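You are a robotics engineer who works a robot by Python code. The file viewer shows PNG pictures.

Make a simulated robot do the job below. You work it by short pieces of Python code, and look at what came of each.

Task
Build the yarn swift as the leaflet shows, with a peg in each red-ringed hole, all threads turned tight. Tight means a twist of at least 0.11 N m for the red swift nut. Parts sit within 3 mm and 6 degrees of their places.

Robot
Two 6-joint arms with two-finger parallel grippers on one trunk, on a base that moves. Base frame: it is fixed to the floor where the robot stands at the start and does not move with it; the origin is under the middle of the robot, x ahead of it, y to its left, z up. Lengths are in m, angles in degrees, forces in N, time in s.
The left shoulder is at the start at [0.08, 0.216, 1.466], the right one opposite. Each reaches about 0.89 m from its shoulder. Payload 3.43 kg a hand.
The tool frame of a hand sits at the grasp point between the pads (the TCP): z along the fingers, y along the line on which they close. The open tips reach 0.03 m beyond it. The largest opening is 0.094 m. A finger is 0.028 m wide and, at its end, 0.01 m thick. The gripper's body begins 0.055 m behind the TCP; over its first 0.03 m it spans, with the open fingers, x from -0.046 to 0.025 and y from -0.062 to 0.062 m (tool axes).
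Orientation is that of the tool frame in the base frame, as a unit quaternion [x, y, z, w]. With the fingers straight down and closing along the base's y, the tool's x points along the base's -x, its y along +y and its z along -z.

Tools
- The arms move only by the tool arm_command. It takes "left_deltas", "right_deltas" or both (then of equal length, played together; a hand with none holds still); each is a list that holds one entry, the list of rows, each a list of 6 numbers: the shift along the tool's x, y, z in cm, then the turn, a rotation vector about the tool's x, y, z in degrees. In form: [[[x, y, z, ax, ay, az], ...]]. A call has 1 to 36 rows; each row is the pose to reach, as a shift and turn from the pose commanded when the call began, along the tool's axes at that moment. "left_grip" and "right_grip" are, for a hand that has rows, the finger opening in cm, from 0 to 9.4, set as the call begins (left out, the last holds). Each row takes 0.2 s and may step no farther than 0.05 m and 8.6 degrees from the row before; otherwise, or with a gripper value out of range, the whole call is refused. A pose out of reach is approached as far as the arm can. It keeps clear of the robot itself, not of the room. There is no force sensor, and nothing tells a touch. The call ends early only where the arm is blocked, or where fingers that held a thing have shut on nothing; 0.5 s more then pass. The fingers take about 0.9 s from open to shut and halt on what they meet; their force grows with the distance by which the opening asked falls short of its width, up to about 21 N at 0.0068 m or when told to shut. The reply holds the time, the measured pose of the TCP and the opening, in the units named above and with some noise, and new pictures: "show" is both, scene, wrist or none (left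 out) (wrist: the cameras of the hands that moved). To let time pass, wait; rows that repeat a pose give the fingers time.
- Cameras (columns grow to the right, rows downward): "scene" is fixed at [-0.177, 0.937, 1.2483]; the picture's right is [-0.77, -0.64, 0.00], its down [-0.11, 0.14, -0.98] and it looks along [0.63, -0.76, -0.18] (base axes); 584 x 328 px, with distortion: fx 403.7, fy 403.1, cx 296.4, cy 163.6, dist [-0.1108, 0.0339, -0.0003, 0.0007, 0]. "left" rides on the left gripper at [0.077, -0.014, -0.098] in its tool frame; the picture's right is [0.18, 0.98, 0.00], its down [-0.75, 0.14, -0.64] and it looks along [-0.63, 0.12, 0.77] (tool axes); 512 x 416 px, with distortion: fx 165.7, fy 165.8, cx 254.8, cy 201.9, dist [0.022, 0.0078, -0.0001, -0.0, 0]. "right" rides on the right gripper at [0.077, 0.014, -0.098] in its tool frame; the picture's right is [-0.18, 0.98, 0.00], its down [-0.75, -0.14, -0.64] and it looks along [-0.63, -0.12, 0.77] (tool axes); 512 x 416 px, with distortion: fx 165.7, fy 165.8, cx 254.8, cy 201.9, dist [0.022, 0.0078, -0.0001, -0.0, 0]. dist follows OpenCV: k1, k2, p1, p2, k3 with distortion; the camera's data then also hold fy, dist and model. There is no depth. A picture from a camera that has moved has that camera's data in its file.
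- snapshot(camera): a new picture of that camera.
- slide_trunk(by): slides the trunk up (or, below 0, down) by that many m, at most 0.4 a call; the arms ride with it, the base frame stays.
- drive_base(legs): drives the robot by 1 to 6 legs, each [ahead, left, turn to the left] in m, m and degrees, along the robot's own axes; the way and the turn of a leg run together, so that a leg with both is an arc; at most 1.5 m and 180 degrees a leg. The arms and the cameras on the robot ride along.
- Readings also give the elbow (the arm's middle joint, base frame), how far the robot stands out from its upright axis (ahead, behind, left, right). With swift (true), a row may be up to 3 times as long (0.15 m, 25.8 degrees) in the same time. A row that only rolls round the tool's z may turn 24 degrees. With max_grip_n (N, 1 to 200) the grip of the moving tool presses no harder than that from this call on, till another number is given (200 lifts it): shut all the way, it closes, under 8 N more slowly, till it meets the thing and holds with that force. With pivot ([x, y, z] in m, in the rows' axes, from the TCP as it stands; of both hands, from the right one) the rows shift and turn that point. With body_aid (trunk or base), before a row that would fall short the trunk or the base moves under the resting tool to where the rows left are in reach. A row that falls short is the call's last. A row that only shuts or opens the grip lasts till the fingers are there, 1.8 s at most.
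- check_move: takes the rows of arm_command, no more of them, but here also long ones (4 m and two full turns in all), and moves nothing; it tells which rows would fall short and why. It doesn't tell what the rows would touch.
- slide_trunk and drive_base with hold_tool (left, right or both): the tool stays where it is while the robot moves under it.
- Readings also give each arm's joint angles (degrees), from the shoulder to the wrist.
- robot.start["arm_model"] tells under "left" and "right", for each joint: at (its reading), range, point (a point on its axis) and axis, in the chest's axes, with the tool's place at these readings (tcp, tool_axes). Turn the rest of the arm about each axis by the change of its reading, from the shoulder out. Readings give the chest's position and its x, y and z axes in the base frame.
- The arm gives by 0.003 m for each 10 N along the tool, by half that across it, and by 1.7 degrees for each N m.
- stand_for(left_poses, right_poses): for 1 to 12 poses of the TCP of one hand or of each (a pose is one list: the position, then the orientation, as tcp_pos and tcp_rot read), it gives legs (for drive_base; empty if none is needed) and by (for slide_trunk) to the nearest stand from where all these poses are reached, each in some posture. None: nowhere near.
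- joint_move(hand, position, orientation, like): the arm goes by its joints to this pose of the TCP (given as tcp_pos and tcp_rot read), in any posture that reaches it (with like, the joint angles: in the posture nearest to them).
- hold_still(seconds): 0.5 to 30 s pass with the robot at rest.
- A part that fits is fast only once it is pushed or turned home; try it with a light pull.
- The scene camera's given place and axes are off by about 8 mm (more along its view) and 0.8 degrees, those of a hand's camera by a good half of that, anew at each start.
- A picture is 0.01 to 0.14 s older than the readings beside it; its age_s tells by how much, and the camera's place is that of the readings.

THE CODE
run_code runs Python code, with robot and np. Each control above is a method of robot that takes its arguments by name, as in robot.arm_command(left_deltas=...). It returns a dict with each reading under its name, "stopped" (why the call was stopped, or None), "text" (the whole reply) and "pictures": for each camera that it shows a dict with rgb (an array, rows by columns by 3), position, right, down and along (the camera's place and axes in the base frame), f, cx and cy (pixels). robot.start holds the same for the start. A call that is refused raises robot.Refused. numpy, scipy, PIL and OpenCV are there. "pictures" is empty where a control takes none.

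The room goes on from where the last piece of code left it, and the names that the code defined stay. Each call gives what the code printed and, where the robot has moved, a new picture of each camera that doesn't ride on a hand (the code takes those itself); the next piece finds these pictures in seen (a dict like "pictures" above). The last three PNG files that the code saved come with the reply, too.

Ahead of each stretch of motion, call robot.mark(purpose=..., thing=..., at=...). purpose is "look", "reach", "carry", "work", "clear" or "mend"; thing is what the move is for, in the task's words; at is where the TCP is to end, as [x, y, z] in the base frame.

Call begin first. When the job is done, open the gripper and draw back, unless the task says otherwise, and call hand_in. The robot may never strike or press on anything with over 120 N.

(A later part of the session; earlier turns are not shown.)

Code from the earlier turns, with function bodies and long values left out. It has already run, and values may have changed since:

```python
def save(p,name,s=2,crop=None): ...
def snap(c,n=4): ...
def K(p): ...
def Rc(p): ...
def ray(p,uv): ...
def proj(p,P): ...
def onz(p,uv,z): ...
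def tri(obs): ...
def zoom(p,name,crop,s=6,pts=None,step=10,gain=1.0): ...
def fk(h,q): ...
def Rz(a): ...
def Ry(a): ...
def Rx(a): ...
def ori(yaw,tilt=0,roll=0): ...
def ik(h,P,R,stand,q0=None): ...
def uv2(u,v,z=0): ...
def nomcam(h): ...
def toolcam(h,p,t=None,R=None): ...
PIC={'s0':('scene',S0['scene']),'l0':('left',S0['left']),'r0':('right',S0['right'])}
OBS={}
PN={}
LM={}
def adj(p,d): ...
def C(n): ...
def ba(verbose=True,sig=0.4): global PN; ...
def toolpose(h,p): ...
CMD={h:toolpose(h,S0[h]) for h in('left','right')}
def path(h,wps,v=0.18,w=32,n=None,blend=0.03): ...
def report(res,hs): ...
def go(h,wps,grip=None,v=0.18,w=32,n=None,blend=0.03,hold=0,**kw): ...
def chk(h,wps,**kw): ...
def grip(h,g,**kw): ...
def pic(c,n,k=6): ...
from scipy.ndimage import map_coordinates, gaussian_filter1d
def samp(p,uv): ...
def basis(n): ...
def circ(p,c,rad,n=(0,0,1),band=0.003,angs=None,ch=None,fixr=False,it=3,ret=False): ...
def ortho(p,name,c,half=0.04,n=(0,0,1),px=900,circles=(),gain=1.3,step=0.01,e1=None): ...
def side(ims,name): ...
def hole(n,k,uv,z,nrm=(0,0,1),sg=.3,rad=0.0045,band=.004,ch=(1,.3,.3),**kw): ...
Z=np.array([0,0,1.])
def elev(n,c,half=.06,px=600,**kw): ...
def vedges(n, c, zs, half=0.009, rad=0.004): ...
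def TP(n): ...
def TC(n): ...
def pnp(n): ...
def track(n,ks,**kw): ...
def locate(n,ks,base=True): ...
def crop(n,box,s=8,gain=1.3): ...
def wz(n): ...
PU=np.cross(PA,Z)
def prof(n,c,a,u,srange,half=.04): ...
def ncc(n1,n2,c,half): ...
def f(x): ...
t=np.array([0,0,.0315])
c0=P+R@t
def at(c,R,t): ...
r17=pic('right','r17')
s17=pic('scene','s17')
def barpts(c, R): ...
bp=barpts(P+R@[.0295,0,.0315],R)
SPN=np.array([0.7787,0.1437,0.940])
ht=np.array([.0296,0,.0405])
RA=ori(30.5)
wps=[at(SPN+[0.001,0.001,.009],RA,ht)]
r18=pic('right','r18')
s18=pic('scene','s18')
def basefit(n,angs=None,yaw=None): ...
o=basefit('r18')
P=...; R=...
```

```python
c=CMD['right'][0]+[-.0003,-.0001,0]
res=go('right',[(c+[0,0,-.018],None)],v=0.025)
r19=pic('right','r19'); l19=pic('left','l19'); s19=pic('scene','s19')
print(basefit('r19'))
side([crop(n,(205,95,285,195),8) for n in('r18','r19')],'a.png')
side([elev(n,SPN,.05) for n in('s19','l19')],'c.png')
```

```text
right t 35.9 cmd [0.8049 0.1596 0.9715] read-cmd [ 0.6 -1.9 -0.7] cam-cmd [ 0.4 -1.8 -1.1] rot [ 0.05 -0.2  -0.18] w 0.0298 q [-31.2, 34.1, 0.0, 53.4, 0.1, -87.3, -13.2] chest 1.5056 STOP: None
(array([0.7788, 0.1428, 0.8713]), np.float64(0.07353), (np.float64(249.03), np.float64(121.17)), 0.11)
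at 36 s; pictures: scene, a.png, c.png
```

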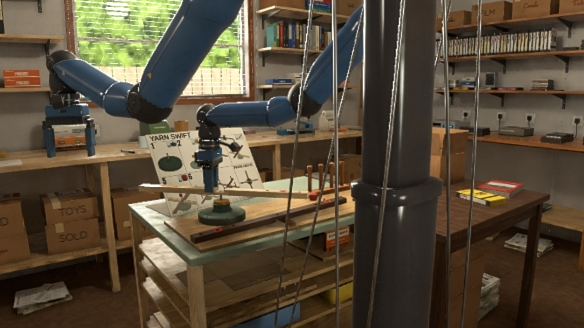

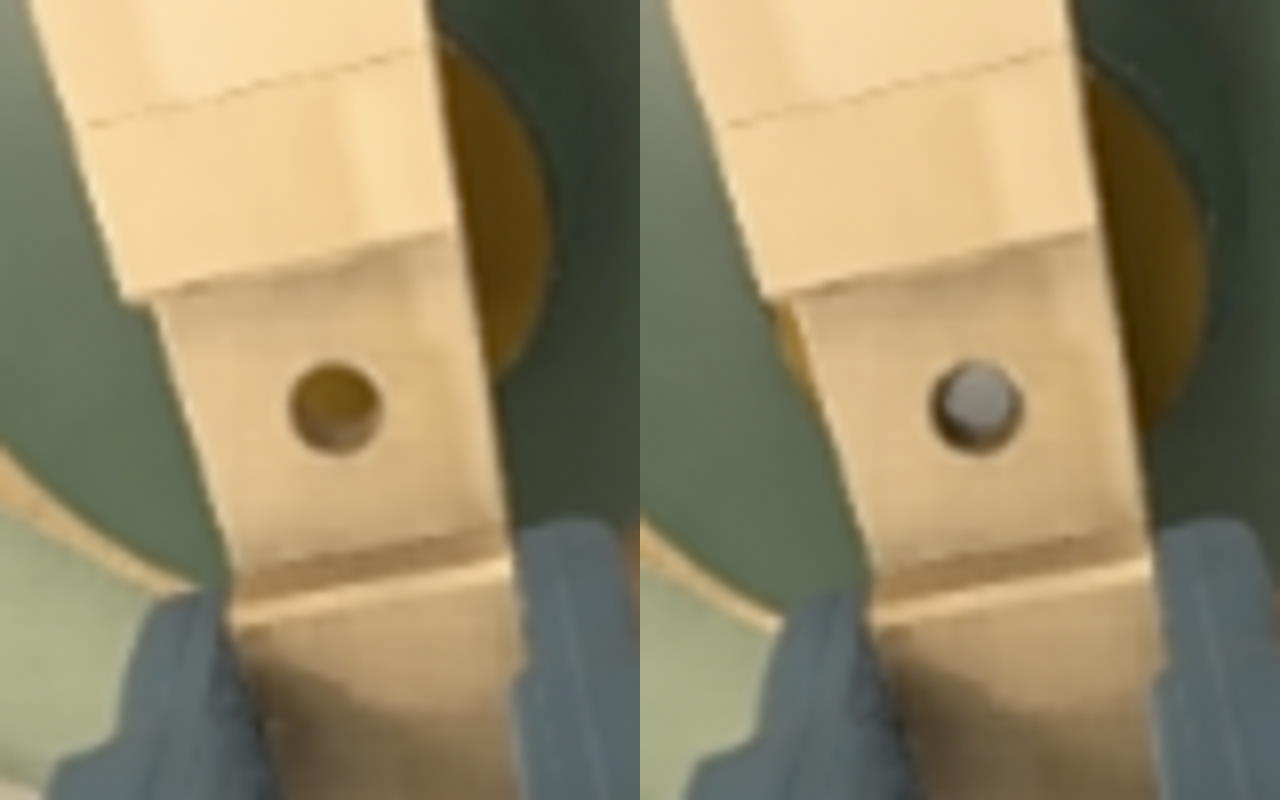

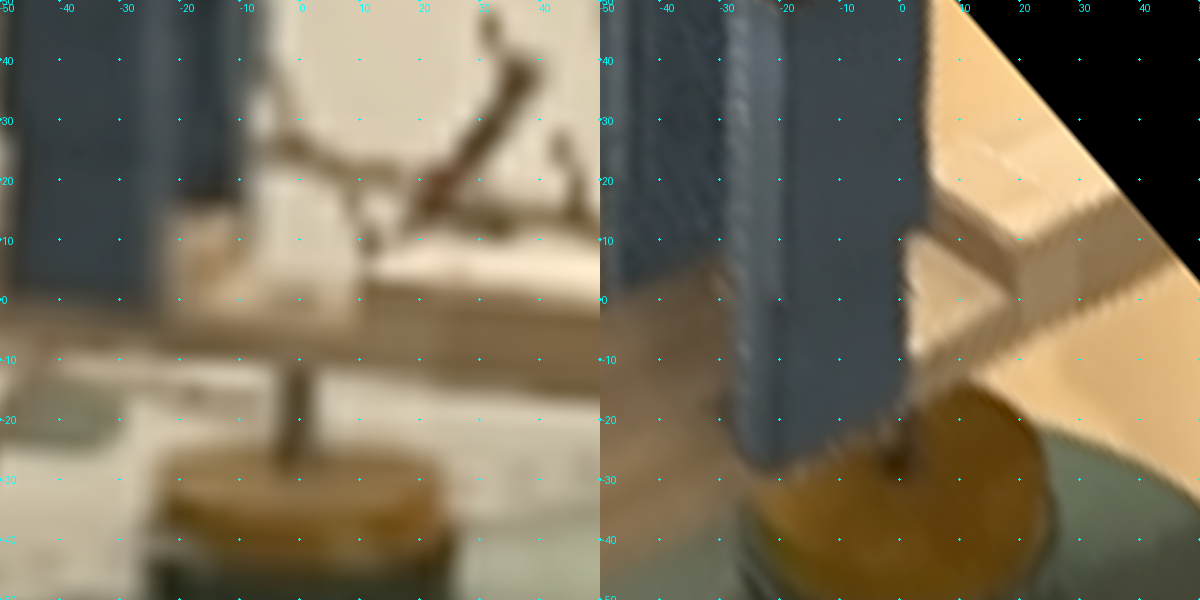

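```python
robot.mark(purpose='work',thing='pale arm',at=[0.804,0.158,0.951])
def relbase(n):
    o=basefit(n); p=C(n); X=p['position']+(o[0]-p['position'])*0.074/o[1]; P,R=TP(n); print(n,'TCP by base',P-X+LM['base_c'],o[2],o[3]); return P-X+LM['base_c']
relbase('r18');relbase('r19')
c=CMD['right'][0].copy(); c[2]=0.9465
res=go('right',[(c,None)],v=0.035)
r20=pic('right','r20'); l20=pic('left','l20'); s20=pic('scene','s20'); relbase('r20')
c[2]=0.9535
res=go('right',[(c,None)],v=0.03)
r21=pic('right','r21'); l21=pic('left','l21'); s21=pic('scene','s21'); relbase('r21')
side([crop(n,(205,95,285,195),8) for n in('r20','r21')],'a.png')
side([elev(n,SPN-[0,0,.02],.05,px=450) for n in('s20','s21','l20')],'c.png')
```

```text
r18 TCP by base [0.8045 0.1585 0.9901] (np.float64(249.2), np.float64(117.02)) 0.08
r19 TCP by base [0.8046 0.1584 0.9717] (np.float64(249.03), np.float64(121.17)) 0.11
right t 37.3 cmd [0.8049 0.1596 0.9465] read-cmd [ 0.2 -0.3  2.7] cam-cmd [-0.3 -0.2  6.1] rot [-0.15 -0.19 -0.1 ] w 0.0298 q [-31.3, 35.6, 0.0, 46.9, -0.2, -82.4, -13.1] chest 1.5058 STOP: None
r20 TCP by base [0.8042 0.1589 0.9513] (np.float64(248.19), np.float64(127.0)) 0.07
right t 38.4 cmd [0.8049 0.1596 0.9535] read-cmd [ 0.2 -1.8 -1.7] cam-cmd [-0.2 -2.2 -1.7] rot [-0.06 -0.07 -0.26] w 0.0298 q [-31.2, 35.2, 0.0, 48.0, 0.0, -83.1, -13.2] chest 1.5064 STOP: None
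r21 TCP by base [0.8046 0.1583 0.9524] (np.float64(248.73), np.float64(126.6)) 0.12
at 38 s; pictures: scene, a.png, c.png
```

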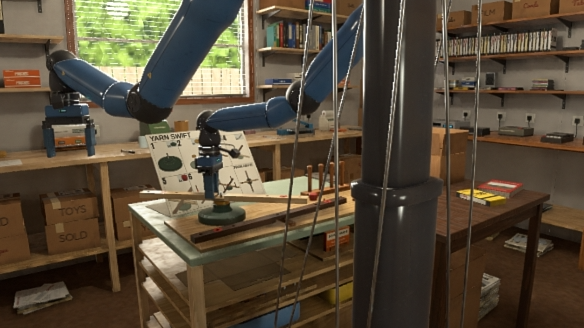

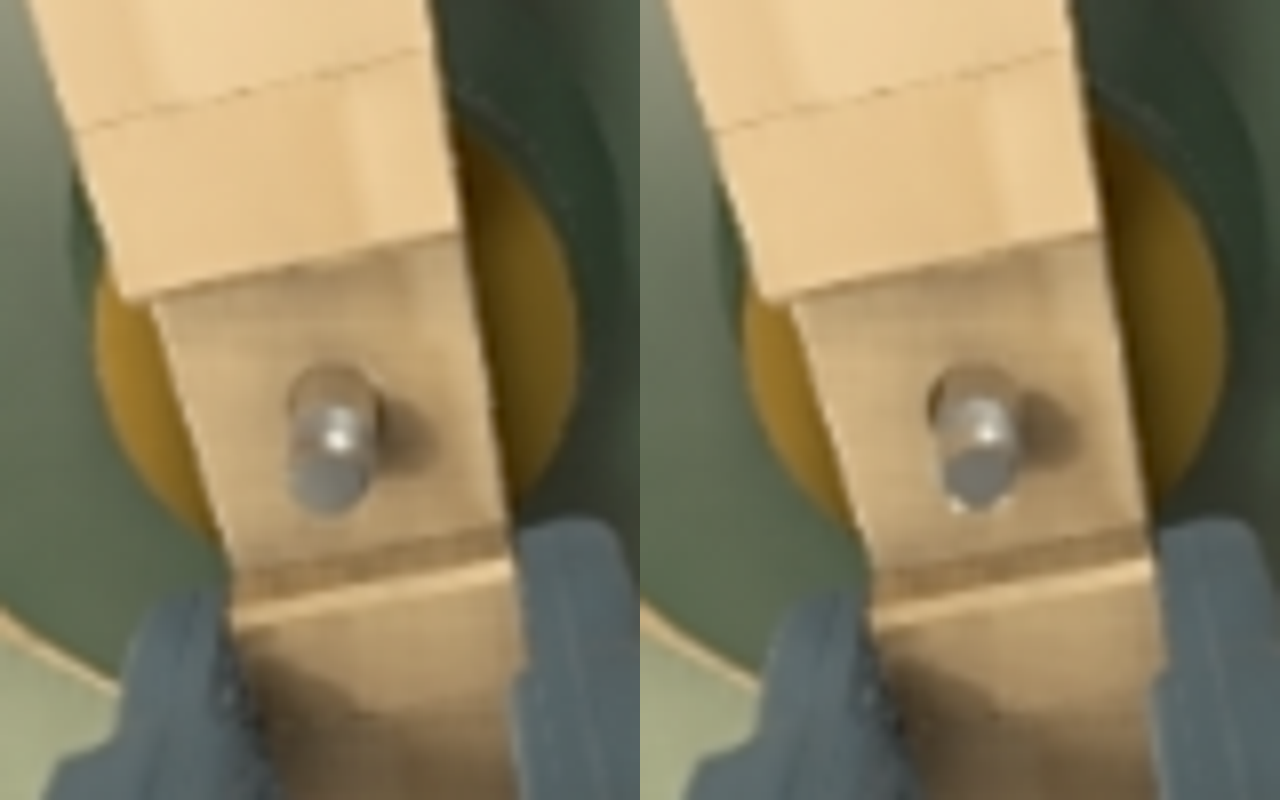

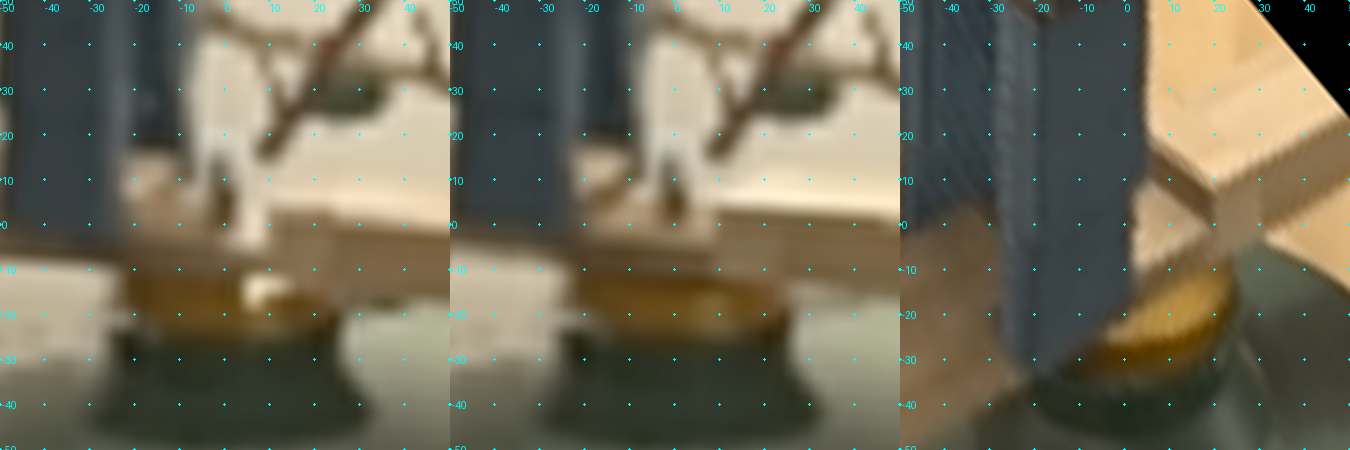

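```python
c=CMD['right'][0].copy(); c[2]=0.9507
res=go('right',[(c,None)],n=1)
robot.mark(purpose='clear',thing='pale arm',at=[0.805,0.16,0.99])
res=grip('right',4.6)
r22=pic('right','r22'); relbase('r22')
DA=LM['d_outL']-LM['d_outR']; DA/=np.linalg.norm(DA); dyaw=np.degrees(np.arctan2(DA[1],DA[0])); dp=np.degrees(np.arcsin(DA[2])); print(dyaw,dp)
RDk=ori(dyaw,dp); print(RDk[:,0],-DA)
GD=at(LM['d_c'],RDk,(.0325,0,.018))[0]
robot.mark(purpose='reach',thing='dark arm',at=list(GD))
wps=[(c+[0,0,.05],None),(GD+[0.012,0.008,.115],ori(dyaw-3,dp))]
print(GD, 'dist of grasp from pale arm line',(GD-SPN)@(Rz(120.5)[:,0]),(GD-SPN)@(Rz(30.5)[:,0]))
```

```text
right t 39.0 cmd [0.8049 0.1596 0.9507] read-cmd [ 0.7 -2.2 -0.4] cam-cmd [ 0.7 -1.7 -0. ] rot [-0.05 -0.   -0.17] w 0.0298 q [-31.3, 35.5, 0.0, 47.2, -0.1, -82.6, -13.1] chest 1.5065 STOP: None
right t 40.1 cmd [0.8049 0.1596 0.9507] read-cmd [ 0.9 -2.1 -1.7] cam-cmd [ 1.1 -0.3 -0.7] rot [-0.06 -0.05 -0.12] w 0.0456 q [-31.3, 35.5, 0.0, 47.0, -0.1, -82.4, -13.1] chest 1.5067 STOP: None
r22 TCP by base [0.8055 0.1584 0.9498] (np.float64(248.85), np.float64(126.42)) 0.12
75.74272654739218 -1.8775345727822335
[-0.2461 -0.9687  0.0328] [-0.2461 -0.9687  0.0328]
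[0.6203 0.0975 0.8949] dist of grasp from pale arm line 0.04055000238999665 -0.1599285739107042
at 40 s; pictures: scene
```

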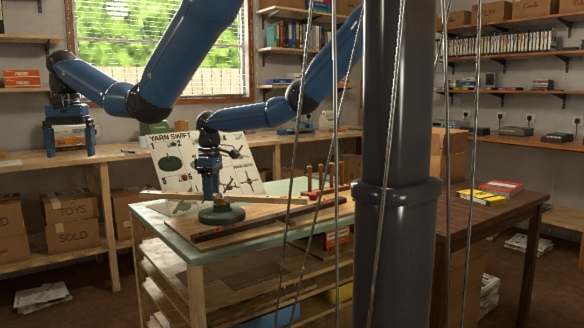

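```python
def ramp(n,k=2.5):
    wt=np.array([min(1,(i+1)/k,(n-i)/k) for i in range(n)]); return np.cumsum(wt)/wt.sum()
def arc(h,piv,ang,n,dz=0,grip=None,k=2.5,**kw):
    P0,R0=CMD[h]; c=P0+R0@np.array(piv); rows=[]
    for f in ramp(n,k):
        R=Rz(ang*f)@R0; P=c-R@np.array(piv)+[0,0,dz*f]
        rows.append([round(float(a),4) for a in np.r_[R0.T@(P-P0)*100,R0.T@Z*ang*f]])
    a={h+'_deltas':[rows]}
    if grip is not None: a[h+'_grip']=grip
    res=robot.arm_command(**a,**kw); CMD[h]=(P,R); report(res,[h]); return res
robot.mark(purpose='work',thing='pale arm',at=[0.764,0.170,0.951])
res=arc('right',(.0296,0,0),91,15,grip=3.25,k=4)
r23=pic('right','r23'); l23=pic('left','l23'); s23=pic('scene','s23'); relbase('r23')
zoom(r23,'b.png',(0,0,512,300),2.6,step=20)
zoom(l23,'a.png',(0,0,200,260),4,step=20)
```

```text
right t 43.6 cmd [0.7639 0.1698 0.9507] read-cmd [ 0.3 -1.  -0.7] cam-cmd [0.5 0.1 0. ] rot [ 0.14 -0.1  -0.15] w 0.0332 q [-33.6, 26.9, 0.0, 61.7, 0.1, -88.4, -101.9] chest 1.5067 STOP: None
r23 TCP by base [0.7645 0.1676 0.9507] (np.float64(249.54), np.float64(129.12)) 0.12
at 44 s; pictures: scene, b.png, a.png
```

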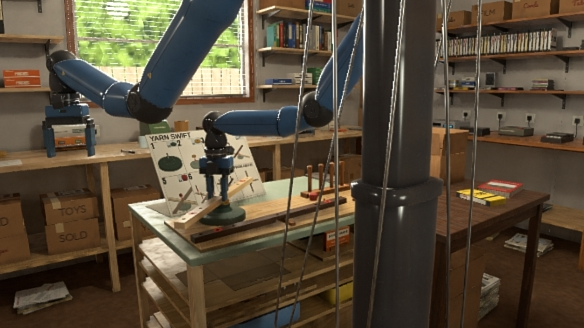

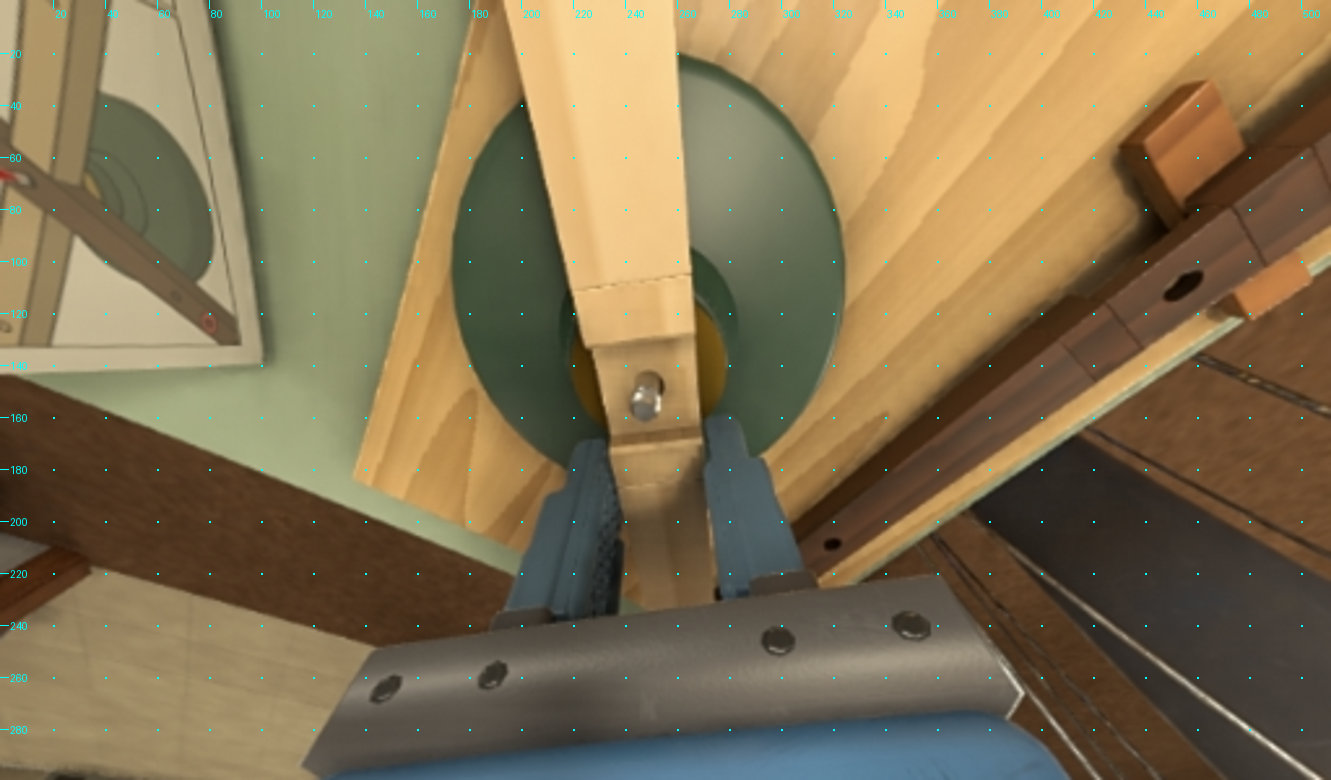

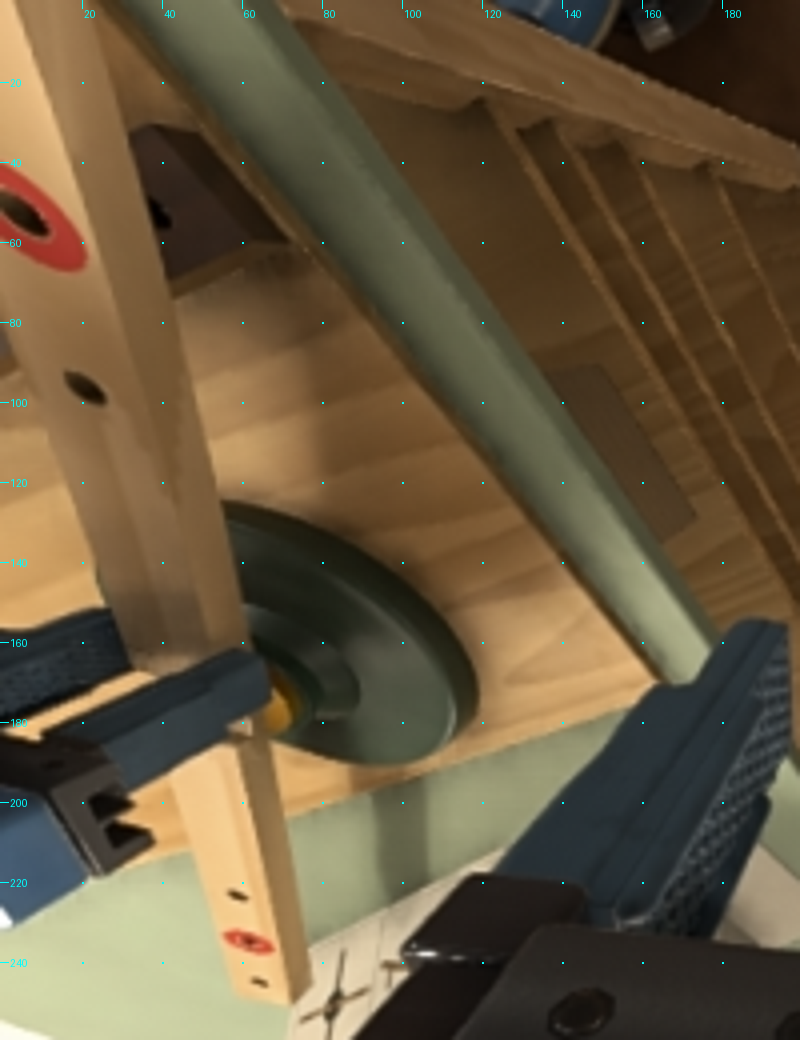

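```python
PIC['l23'][1].update({k:PIC['l6'][1][k] for k in('position','right','down','along')}); PN['l23']=PN['l6']
def lpic(n):
    pic('left',n); PIC[n][1].update({k:PIC['l6'][1][k] for k in('position','right','down','along')}); PN[n]=PN['l6']; return C(n)
p=C('l23')
hs=[circ(p,onz(p,uv,.929),r_,band=.004,ch=ch)[0] for uv,r_,ch in(((20.7,96.3),.0046,(1,.3,.3)),((58.7,223),.0046,(1,.3,.3)),((61.5,235),.012,(0,1,0)),((64.3,245),.0046,(1,.3,.3)))]
for h_ in hs: d=h_-SPN; print(h_,np.linalg.norm(d[:2]),np.degrees(np.arctan2(d[1],d[0])))
d=hs[0]-hs[2]; print('angle',np.degrees(np.arctan2(d[1],d[0])))
print(basefit('r23'),proj(C('r23'),[LM['leafBL'],LM['d_c'],LM['d_inL']]))
side([crop(n,(40,110,140,280),6) for n in('l14','l23')],'a.png')
side([crop(n,(135,120,275,250),5) for n in('s14','s23')],'b.png')
```

```text
[0.7096 0.2769 0.929 ] 0.1500813211746713 117.42305187133651
[0.846  0.0116 0.929 ] 0.14823928246800913 -62.988539610898464
[ 0.8687 -0.0333  0.929 ] 0.1985713562462435 -63.06283256617697
[ 0.8917 -0.0771  0.929 ] 0.24809397695630397 -62.89252126676073
angle 117.146321453882
(array([0.7784, 0.1457, 0.8713]), np.float64(0.07402), (np.float64(249.54), np.float64(129.12)), 0.12) [[ 99.5146 136.7455]
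 [457.6705 106.0609]
 [320.2355 207.3845]]
at 44 s; pictures: a.png, b.png
```

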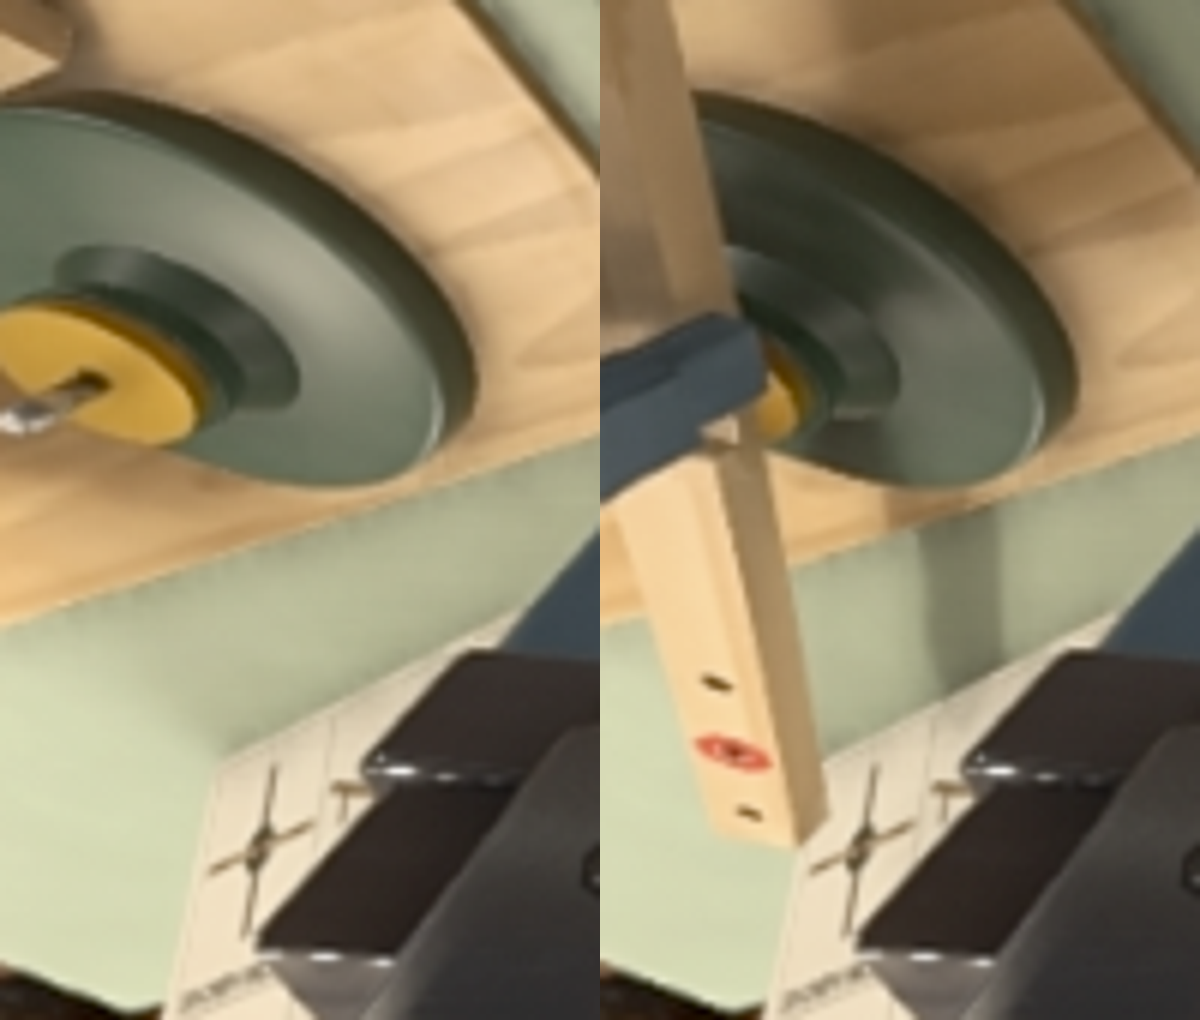

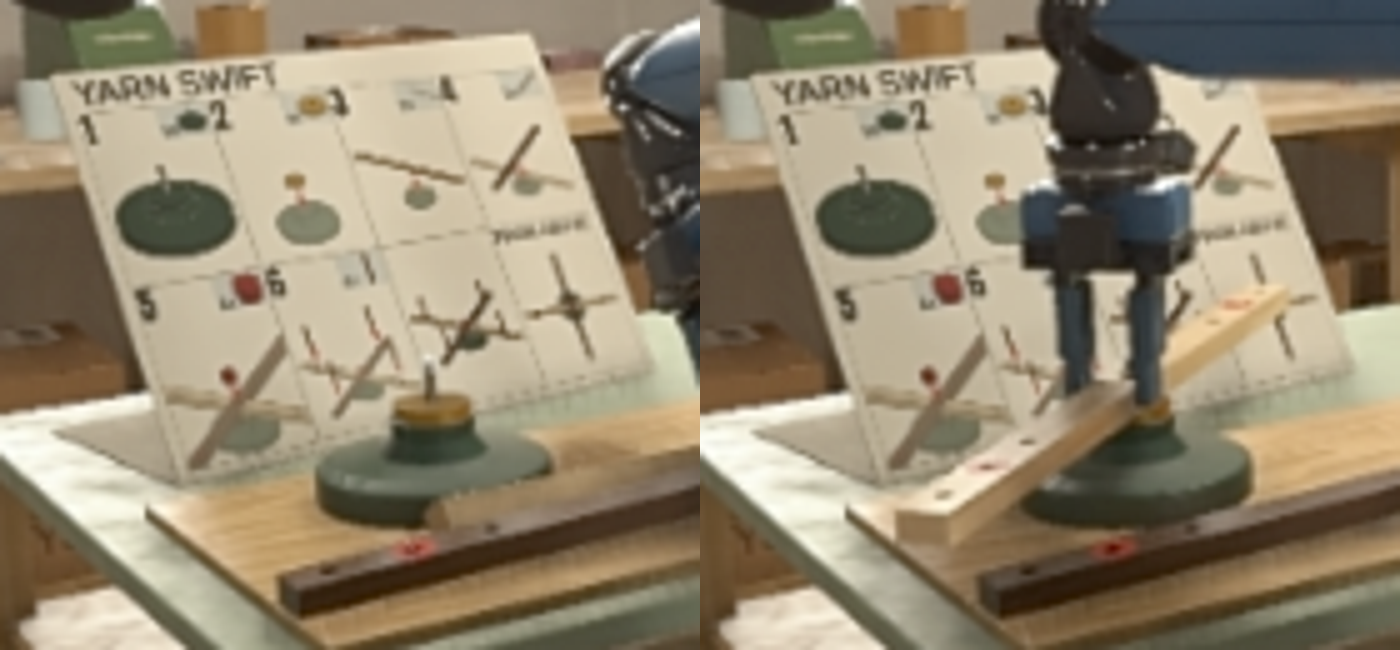

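```python
res=arc('right',(.0285,0,0),3.7,3)
robot.mark(purpose='clear',thing='pale arm',at=[0.763,0.169,1.0])
res=grip('right',4.8)
def paleang(n,guess=120.8):
    p=C(n); hs=[circ(p,np.r_[SPN[:2],.929]+s_*Rz(guess)[:,0],r_,band=.006,ch=ch,it=4)[0] for s_,r_,ch in((.15,.0046,(1,.3,.3)),(-.149,.0046,(1,.3,.3)),(-.199,.012,(0,1,0)))]
    print([round(float(np.degrees(np.arctan2(*(h_-SPN)[[1,0]])))%180,2) for h_ in hs]); d=hs[0]-hs[2]; return np.degrees(np.arctan2(d[1],d[0]))
lpic('l24'); a=paleang('l24'); print(a); assert 119<a<123
robot.mark(purpose='reach',thing='dark arm',at=list(GD))
c=CMD['right'][0]
wps=[(c+[0,0,.05],None),(GD+[0.012,0.006,.10],ori(dyaw+6,dp)),(GD-RDk[:,2]*.032,RDk)]
res=go('right',wps,v=0.2,w=36,blend=0.025)
r25=pic('right','r25'); lpic('l25'); s25=pic('scene','s25'); print(paleang('l25'))
o=hole('r25','d_c',proj(r25,LM['d_c'])[0],LM['d_c'][2],sg=.2); pnp('r25')
P,R=TP('r25'); print(R.T@(LM['d_c']-P),R.T@DA)
zoom(r25,'b.png',(0,0,512,300),2.6,step=20)
ortho(TC('r25'),'a.png',(0.0325,0,0.050),half=.07,n=(0,0,-1),px=1000)
```

```text
right t 44.5 cmd [0.7624 0.1688 0.9507] read-cmd [ 0.9 -1.2 -0.5] cam-cmd [ 1.  -0.8 -0.3] rot [ 0.04 -0.09 -0.26] w 0.0329 q [-33.7, 26.7, 0.0, 62.0, 0.1, -88.6, -105.4] chest 1.5067 STOP: None
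right t 45.2 cmd [0.7624 0.1688 0.9507] read-cmd [ 0.7 -1.6 -0.3] cam-cmd [ 0.8 -1.2 -0.1] rot [ 0.04 -0.06 -0.25] w 0.0478 q [-33.6, 26.7, 0.0, 62.1, 0.1, -88.7, -105.4] chest 1.5067 STOP: None
[121.05, 120.73, 120.69]
120.8440805587479
right t 48.0 cmd [0.6206 0.0985 0.9268] read-cmd [-1.8 -1.2 -2.3] cam-cmd [-0.9 -0.5 -1. ] rot [ 0.03  0.08 -0.38] w 0.0478 q [-31.7, 0.5, 0.0, 93.6, -1.6, -95.1, -58.0] chest 1.5067 STOP: None
[121.12, 120.76, 120.66]
120.85698102991982
r25 d_c [0.6118 0.0665 0.8779] 0.0046 [246.59, 136.75] 0.11
pnp r25 [-0.6 -0.5 -0.2] [ 0.05 -0.05 -0.02] [-0.1 -0.1]
[ 0.031  -0.0005  0.0487] [-1.      0.007  -0.0009]
at 48 s; pictures: scene, b.png, a.png
```

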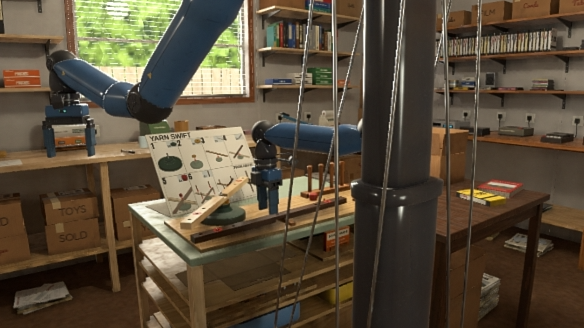

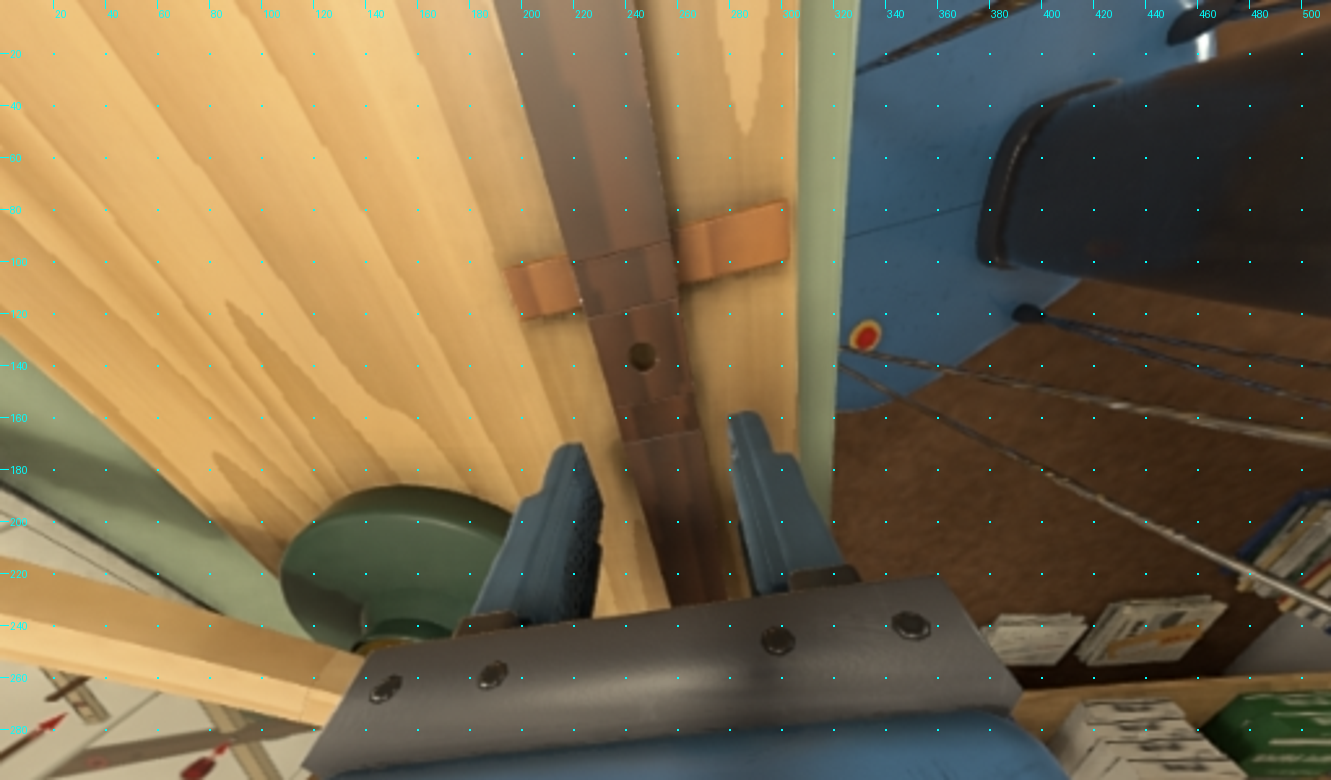

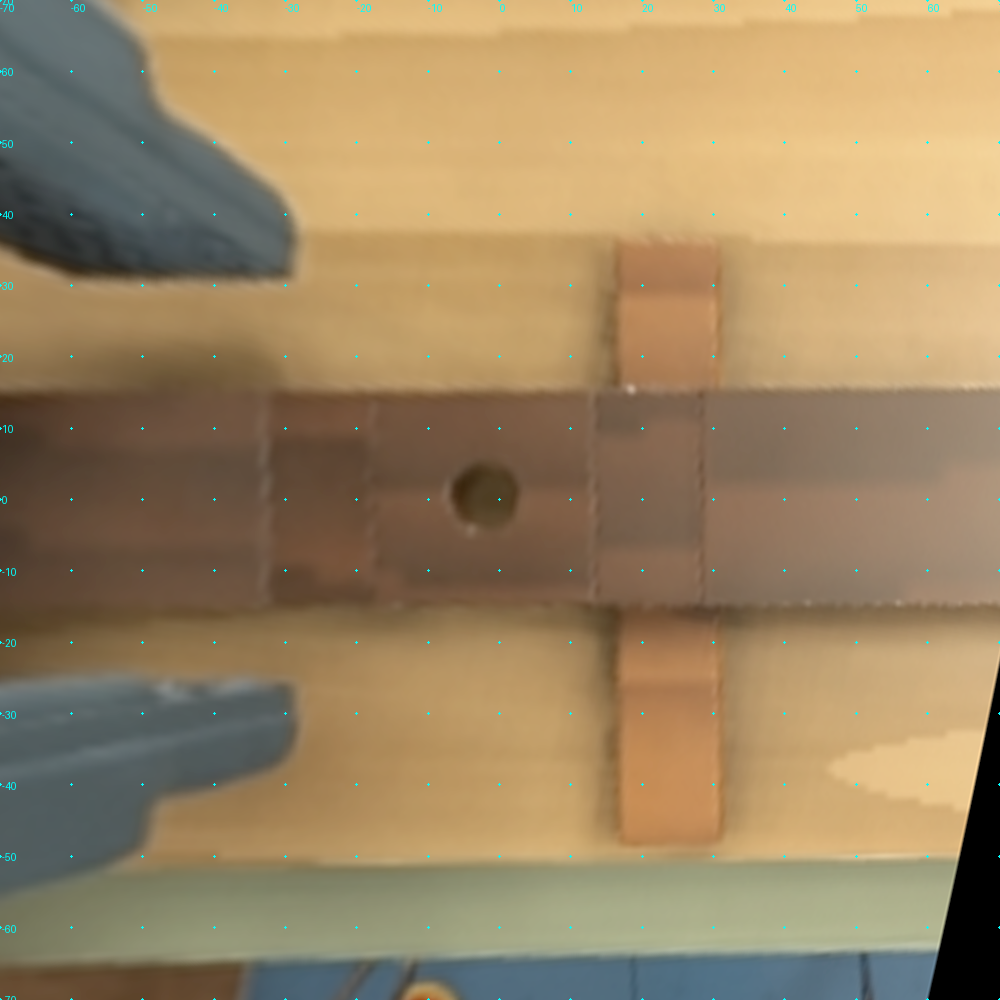

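```python
P,R=CMD['right']
res=go('right',[(P+R@[-.0018,-.0004,.031],Rz(.35)@R)],grip=4.0,v=0.06)
res=grip('right',0)
r26=pic('right','r26')
o=circ(TC('r26'),(.0328,0,.0177),.0046,n=(0,0,-1),band=.004,ch=(1,.3,.3)); print(o)
def barw(n,z,xs=np.linspace(.045,.09,12)):
    p=TC(n); ys=np.linspace(-.02,.02,401); out=[]
    for x in xs:
        v=sum(samp(p,proj(p,np.c_[np.full(401,x+dx),ys,np.full(401,z)])) for dx in(-.0015,0,.0015)); g=np.linalg.norm(gaussian_filter1d(v,5,axis=0,order=1),axis=1)
        out.append((ys[np.argmax(g*(ys<-.012))],ys[np.argmax(g*(ys>.012))]))
    out=np.array(out); print(n,'width',np.mean(out[:,1]-out[:,0]),'mid',out.mean(),'yaw',np.degrees(np.polyfit(xs,out.mean(1),1)[0]))
barw('r26',.0177); barw('r25',.0487); barw('r18',.0225); barw('r16',.0225)
```

```text
right t 49.3 cmd [0.6212 0.0991 0.8958] read-cmd [-0.5 -0.6 -2.8] cam-cmd [ 1.2 -1.3 -1.5] rot [-0.12  0.04 -0.09] w 0.0399 q [-31.7, 1.2, 0.0, 87.2, -1.6, -89.5, -58.3] chest 1.5067 STOP: None
right t 50.1 cmd [0.6212 0.0991 0.8958] read-cmd [ 0.2 -0.9 -1. ] cam-cmd [ 0.3 -1.  -1.8] rot [-0.11  0.16 -0.14] w 0.03 q [-31.7, 1.2, 0.0, 87.3, -1.7, -89.6, -58.3] chest 1.5062 STOP: None
(array([ 0.0334, -0.0002,  0.0177]), np.float64(0.00459), (np.float64(244.71), np.float64(147.85)), 0.13)
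r26 width 0.030800000000000004 mid 0.0009083333333333348 yaw -0.1518093303338085
r25 width 0.03180833333333334 mid 0.0007541666666666672 yaw -0.3256554989418811
r18 width 0.029900000000000006 mid -0.00011666666666666538 yaw -0.646413922711697
r16 width 0.029808333333333343 mid 2.9166666666667212e-05 yaw -0.4725677541036271
at 50 s; pictures: scene
```

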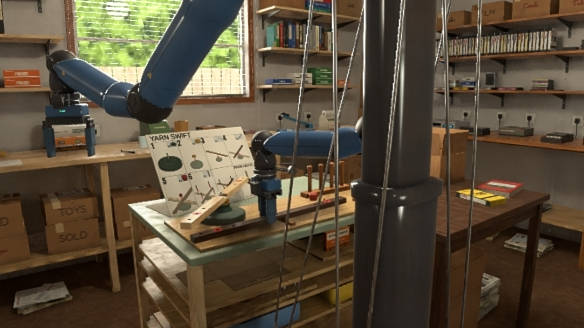

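```python
dt=np.array([.0334,-.0001,.0177]); P,R=CMD['right']; c0=P+R@dt; dd=Rz(210)[:,0]
RB=ori(30.85)
robot.mark(purpose='carry',thing='dark arm',at=[0.807,0.161,0.947])
c2=c0+.06*dd+[0,0,.017]
wps=[at(c0+[0,0,.011],R,dt),at(c2,ori(76.1,-1.3),dt),at(np.r_[c2[:2],.978],ori(76.1),dt),at(SPN+[0.0007,0.0009,.008+.018],RB,dt)]
chk('right',wps,v=.13,w=26,blend=.012)
res=go('right',wps,v=.13,w=26,blend=.012)
r27=pic('right','r27'); lpic('l27'); s27=pic('scene','s27'); print(paleang('l27'))
o=circ(TC('r27'),dt,.0046,n=(0,0,-1),band=.003); print(o); barw('r27',.0177)
Pb=relbase('r27'); R=TP('r27')[1]; print('hole - base',Pb+R@o[0]-LM['base_c'])
for n in('r18','r19','r20','r21'): print(relbase(n)+TP(n)[1]@[.0295,-.0003,.0315]-LM['base_c'])
P,R=CMD['right']
zoom(s27,'a.png',(140,130,320,250),7,pts=proj(s27,barpts(P+R@[.0334,0,.0267],R)))
zoom(r27,'b.png',(0,0,512,300),2.6,step=20)
ortho(TC('r27'),'c.png',(.0334,0,Pb[2]-.929),half=.2,n=(0,0,-1),px=1000,step=.05)
```

```text
18 every row is in reach
right t 54.2 cmd [0.808  0.1618 0.9837] read-cmd [ 1.1 -1.3 -1.1] cam-cmd [ 0.9 -0.5 -0.5] rot [-0.01  0.08 -0.13] w 0.03 q [-31.4, 34.9, 0.0, 54.1, -0.1, -89.0, -13.4] chest 1.5055 STOP: None
[121.27, 120.44, 120.59]
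120.88304695241312
(array([ 0.0326, -0.0005,  0.0177]), np.float64(0.00413), (np.float64(244.52), np.float64(148.93)), 0.19)
r27 width 0.02990833333333333 mid 0.00014583333333333288 yaw 0.007345612758086579
r27 TCP by base [0.8084 0.1609 0.9829] (np.float64(248.35), np.float64(114.71)) 0.2
hole - base [0.0021 0.0004 0.094 ]
r18 TCP by base [0.8045 0.1585 0.9901] (np.float64(249.2), np.float64(117.02)) 0.08
[ 0.0008 -0.      0.0872]
r19 TCP by base [0.8046 0.1584 0.9717] (np.float64(249.03), np.float64(121.17)) 0.11
[ 0.001  -0.0001  0.0688]
r20 TCP by base [0.8042 0.1589 0.9513] (np.float64(248.19), np.float64(127.0)) 0.07
[0.0005 0.0003 0.0485]
r21 TCP by base [0.8046 0.1583 0.9524] (np.float64(248.73), np.float64(126.6)) 0.12
[ 0.0009 -0.0003  0.0496]
at 54 s; pictures: scene, a.png, b.png, c.png
```

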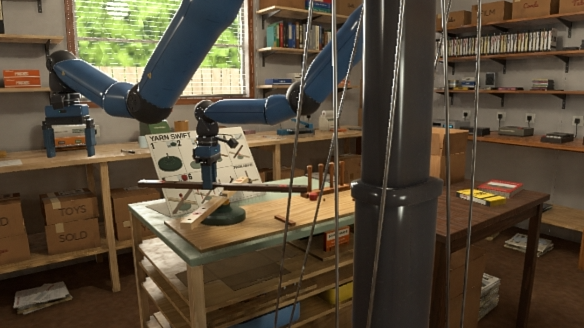

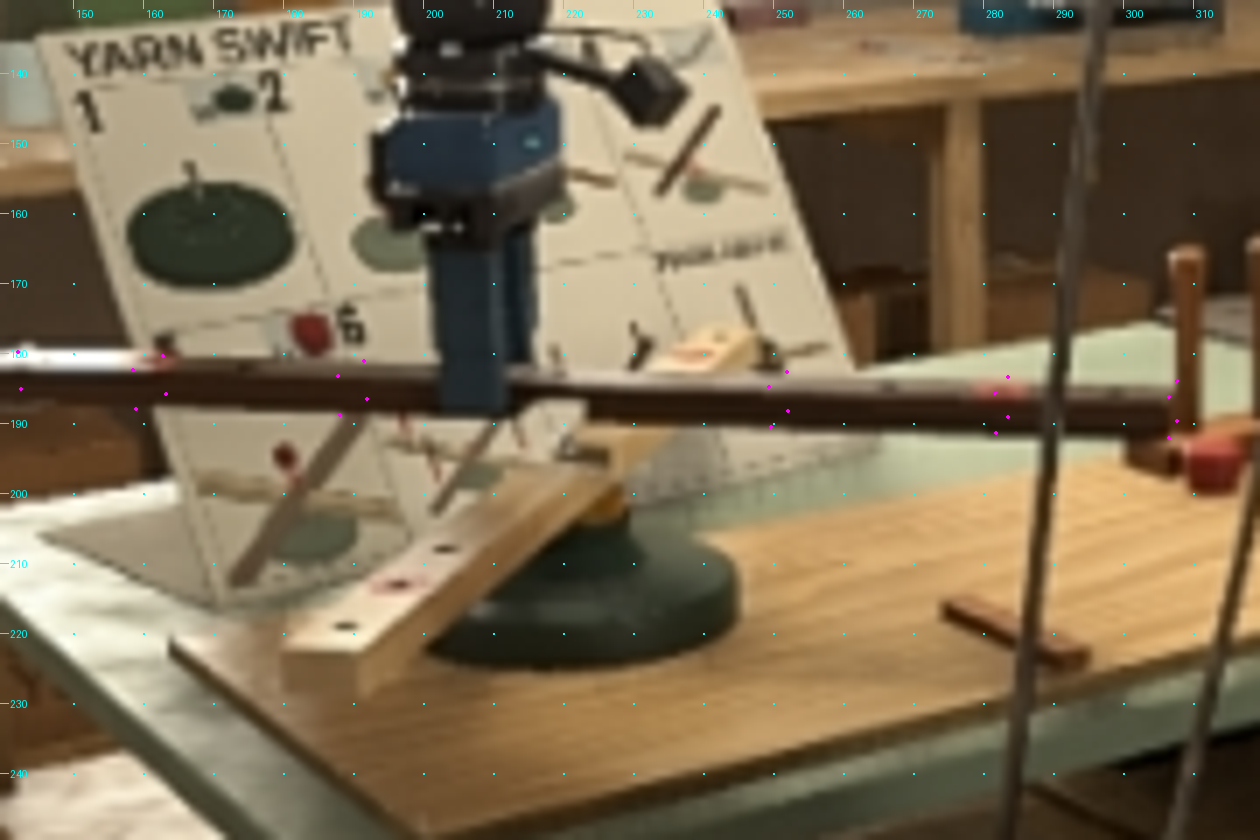

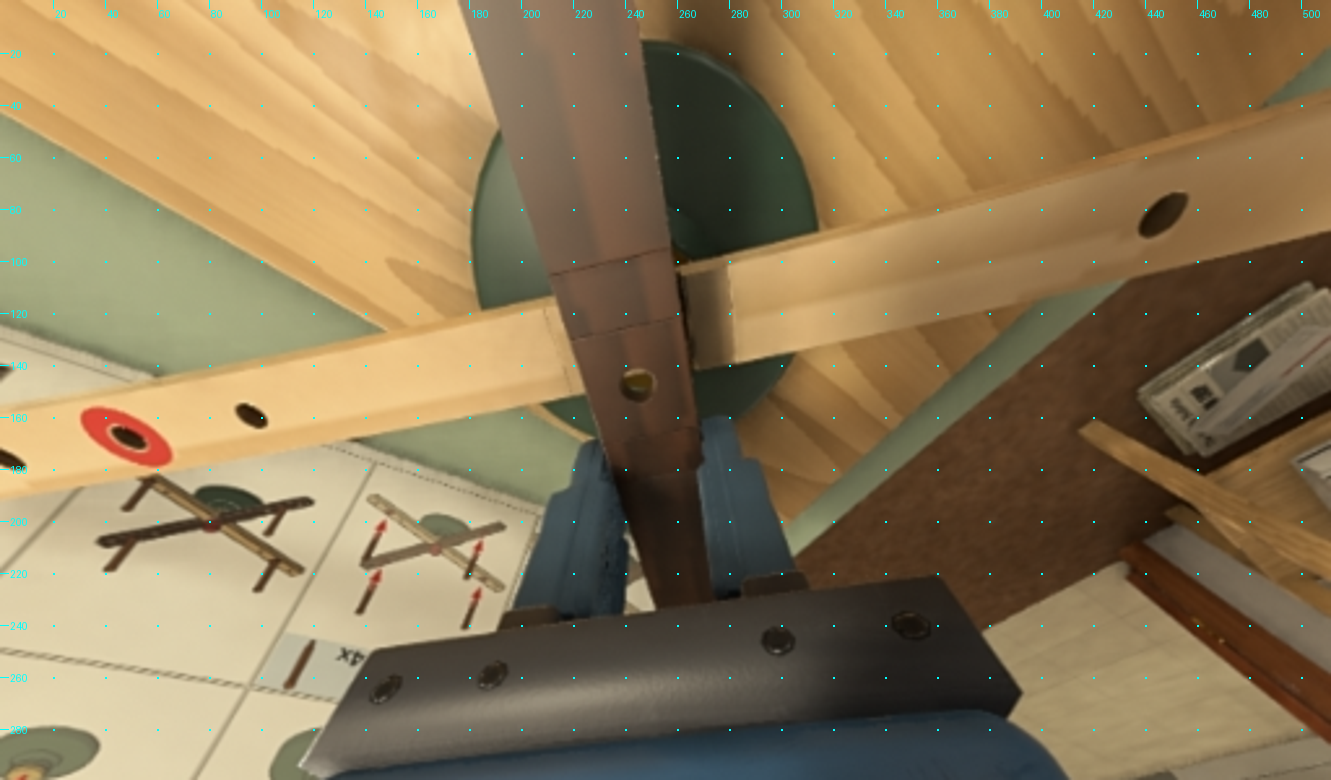

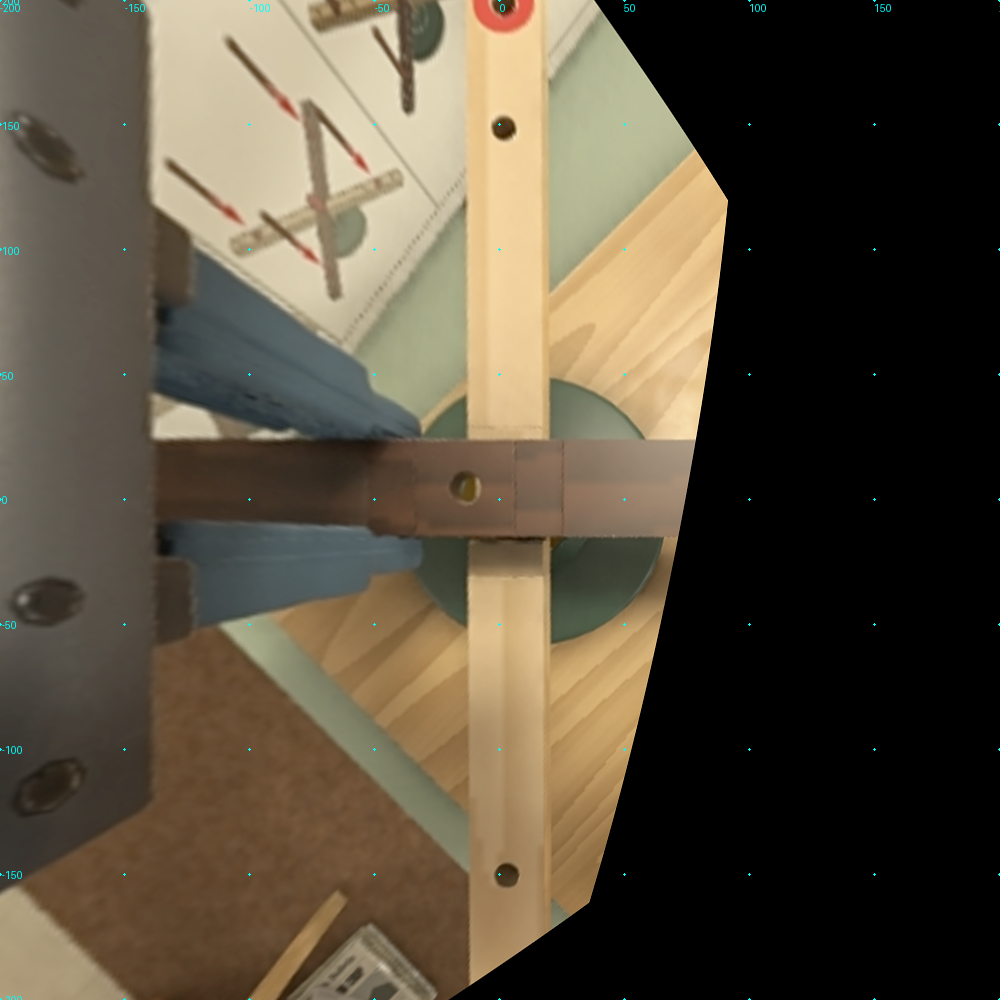

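```python
def palecross(n,z):
    p=TC(n); a=circ(p,(.036,.15,z),.0046,n=(0,0,-1),band=.005,ch=(1,.3,.3),it=4); b=circ(p,(.035,-.149,z),.0046,n=(0,0,-1),band=.005,ch=(1,.3,.3),it=4)
    k=.2997/np.linalg.norm(a[0]-b[0]); A_,B_=[p['position']+(x[0]-p['position'])*k for x in(a,b)]; print(n,a[0],b[0],a[3],b[3],'mid',(A_+B_)/2,'skew',np.degrees(np.arctan2((A_-B_)[0],(A_-B_)[1]))); return (A_+B_)/2
m=palecross('r27',.054)
side([ortho(TC(n),None,(.0334,0,.0177),half=.035,n=(0,0,-1),px=680,circles=[.0046],step=.005,gain=1.7) for n in('r26','r27')],'c.png')
```

```text
r27 [0.0362 0.1504 0.054 ] [ 0.035  -0.1489  0.054 ] 0.05 0.07 mid [0.0355 0.0007 0.0542] skew 0.22982161239278148
at 54 s; pictures: c.png
```

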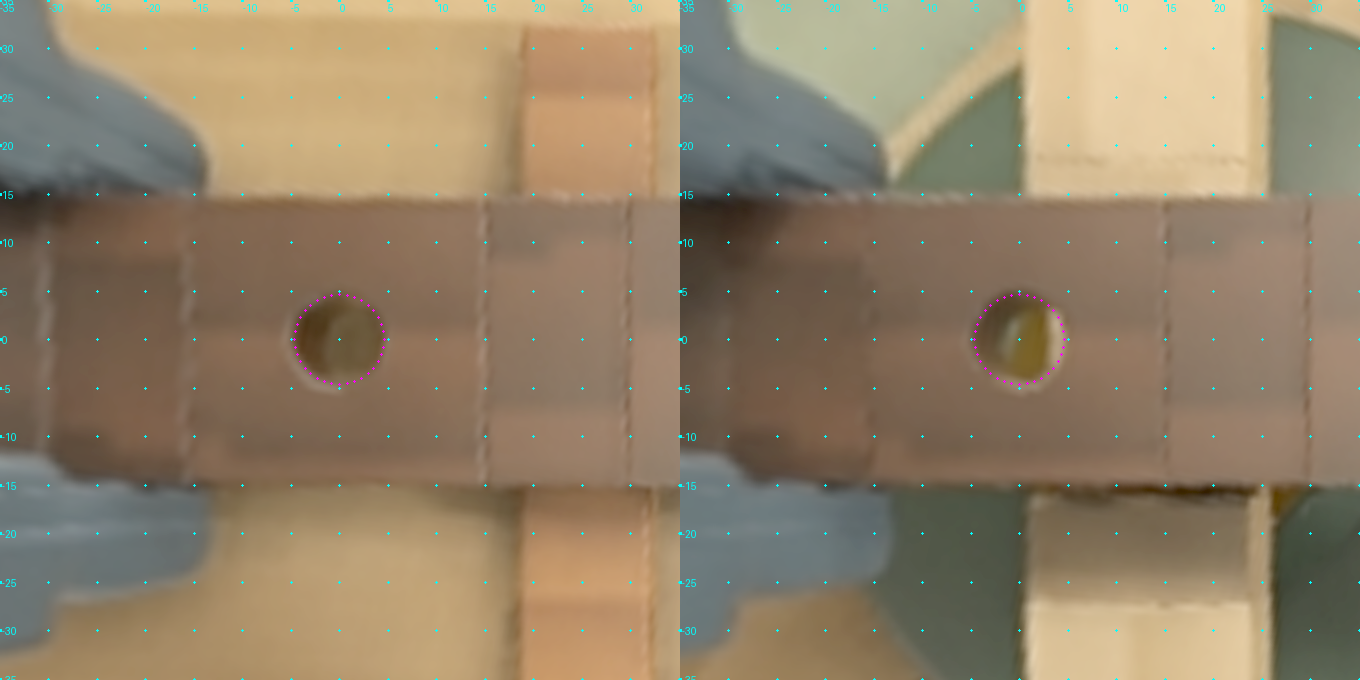

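```python
P,R=CMD['right']; c=P+R@(dt+[.0014,.0003,0]); R=Rz(.15)@R
res=go('right',[at(c+[0,0,-.008],R,dt),at(c+[0,0,-.024],R,dt)],v=0.022)
r28=pic('right','r28'); lpic('l28'); s28=pic('scene','s28')
m=palecross('r28',.030)
side([crop(n,(195,85,295,195),6.5,1.6) for n in('r27','r28')],'a.png')
side([elev(n,SPN,.06) for n in('s28','l28')],'c.png')
```

```text
right t 56.3 cmd [0.8066 0.1614 0.9597] read-cmd [-0.8 -1.1 -0.7] cam-cmd [-0.  -0.9 -1.2] rot [-0.05  0.11 -0.15] w 0.03 q [-31.4, 35.4, 0.0, 49.0, -0.1, -84.4, -13.5] chest 1.5055 STOP: None
r28 [0.0338 0.1499 0.03  ] [ 0.0328 -0.1488  0.03  ] 0.05 0.1 mid [0.0332 0.0005 0.0305] skew 0.19659598904135586
at 56 s; pictures: scene, a.png, c.png
```

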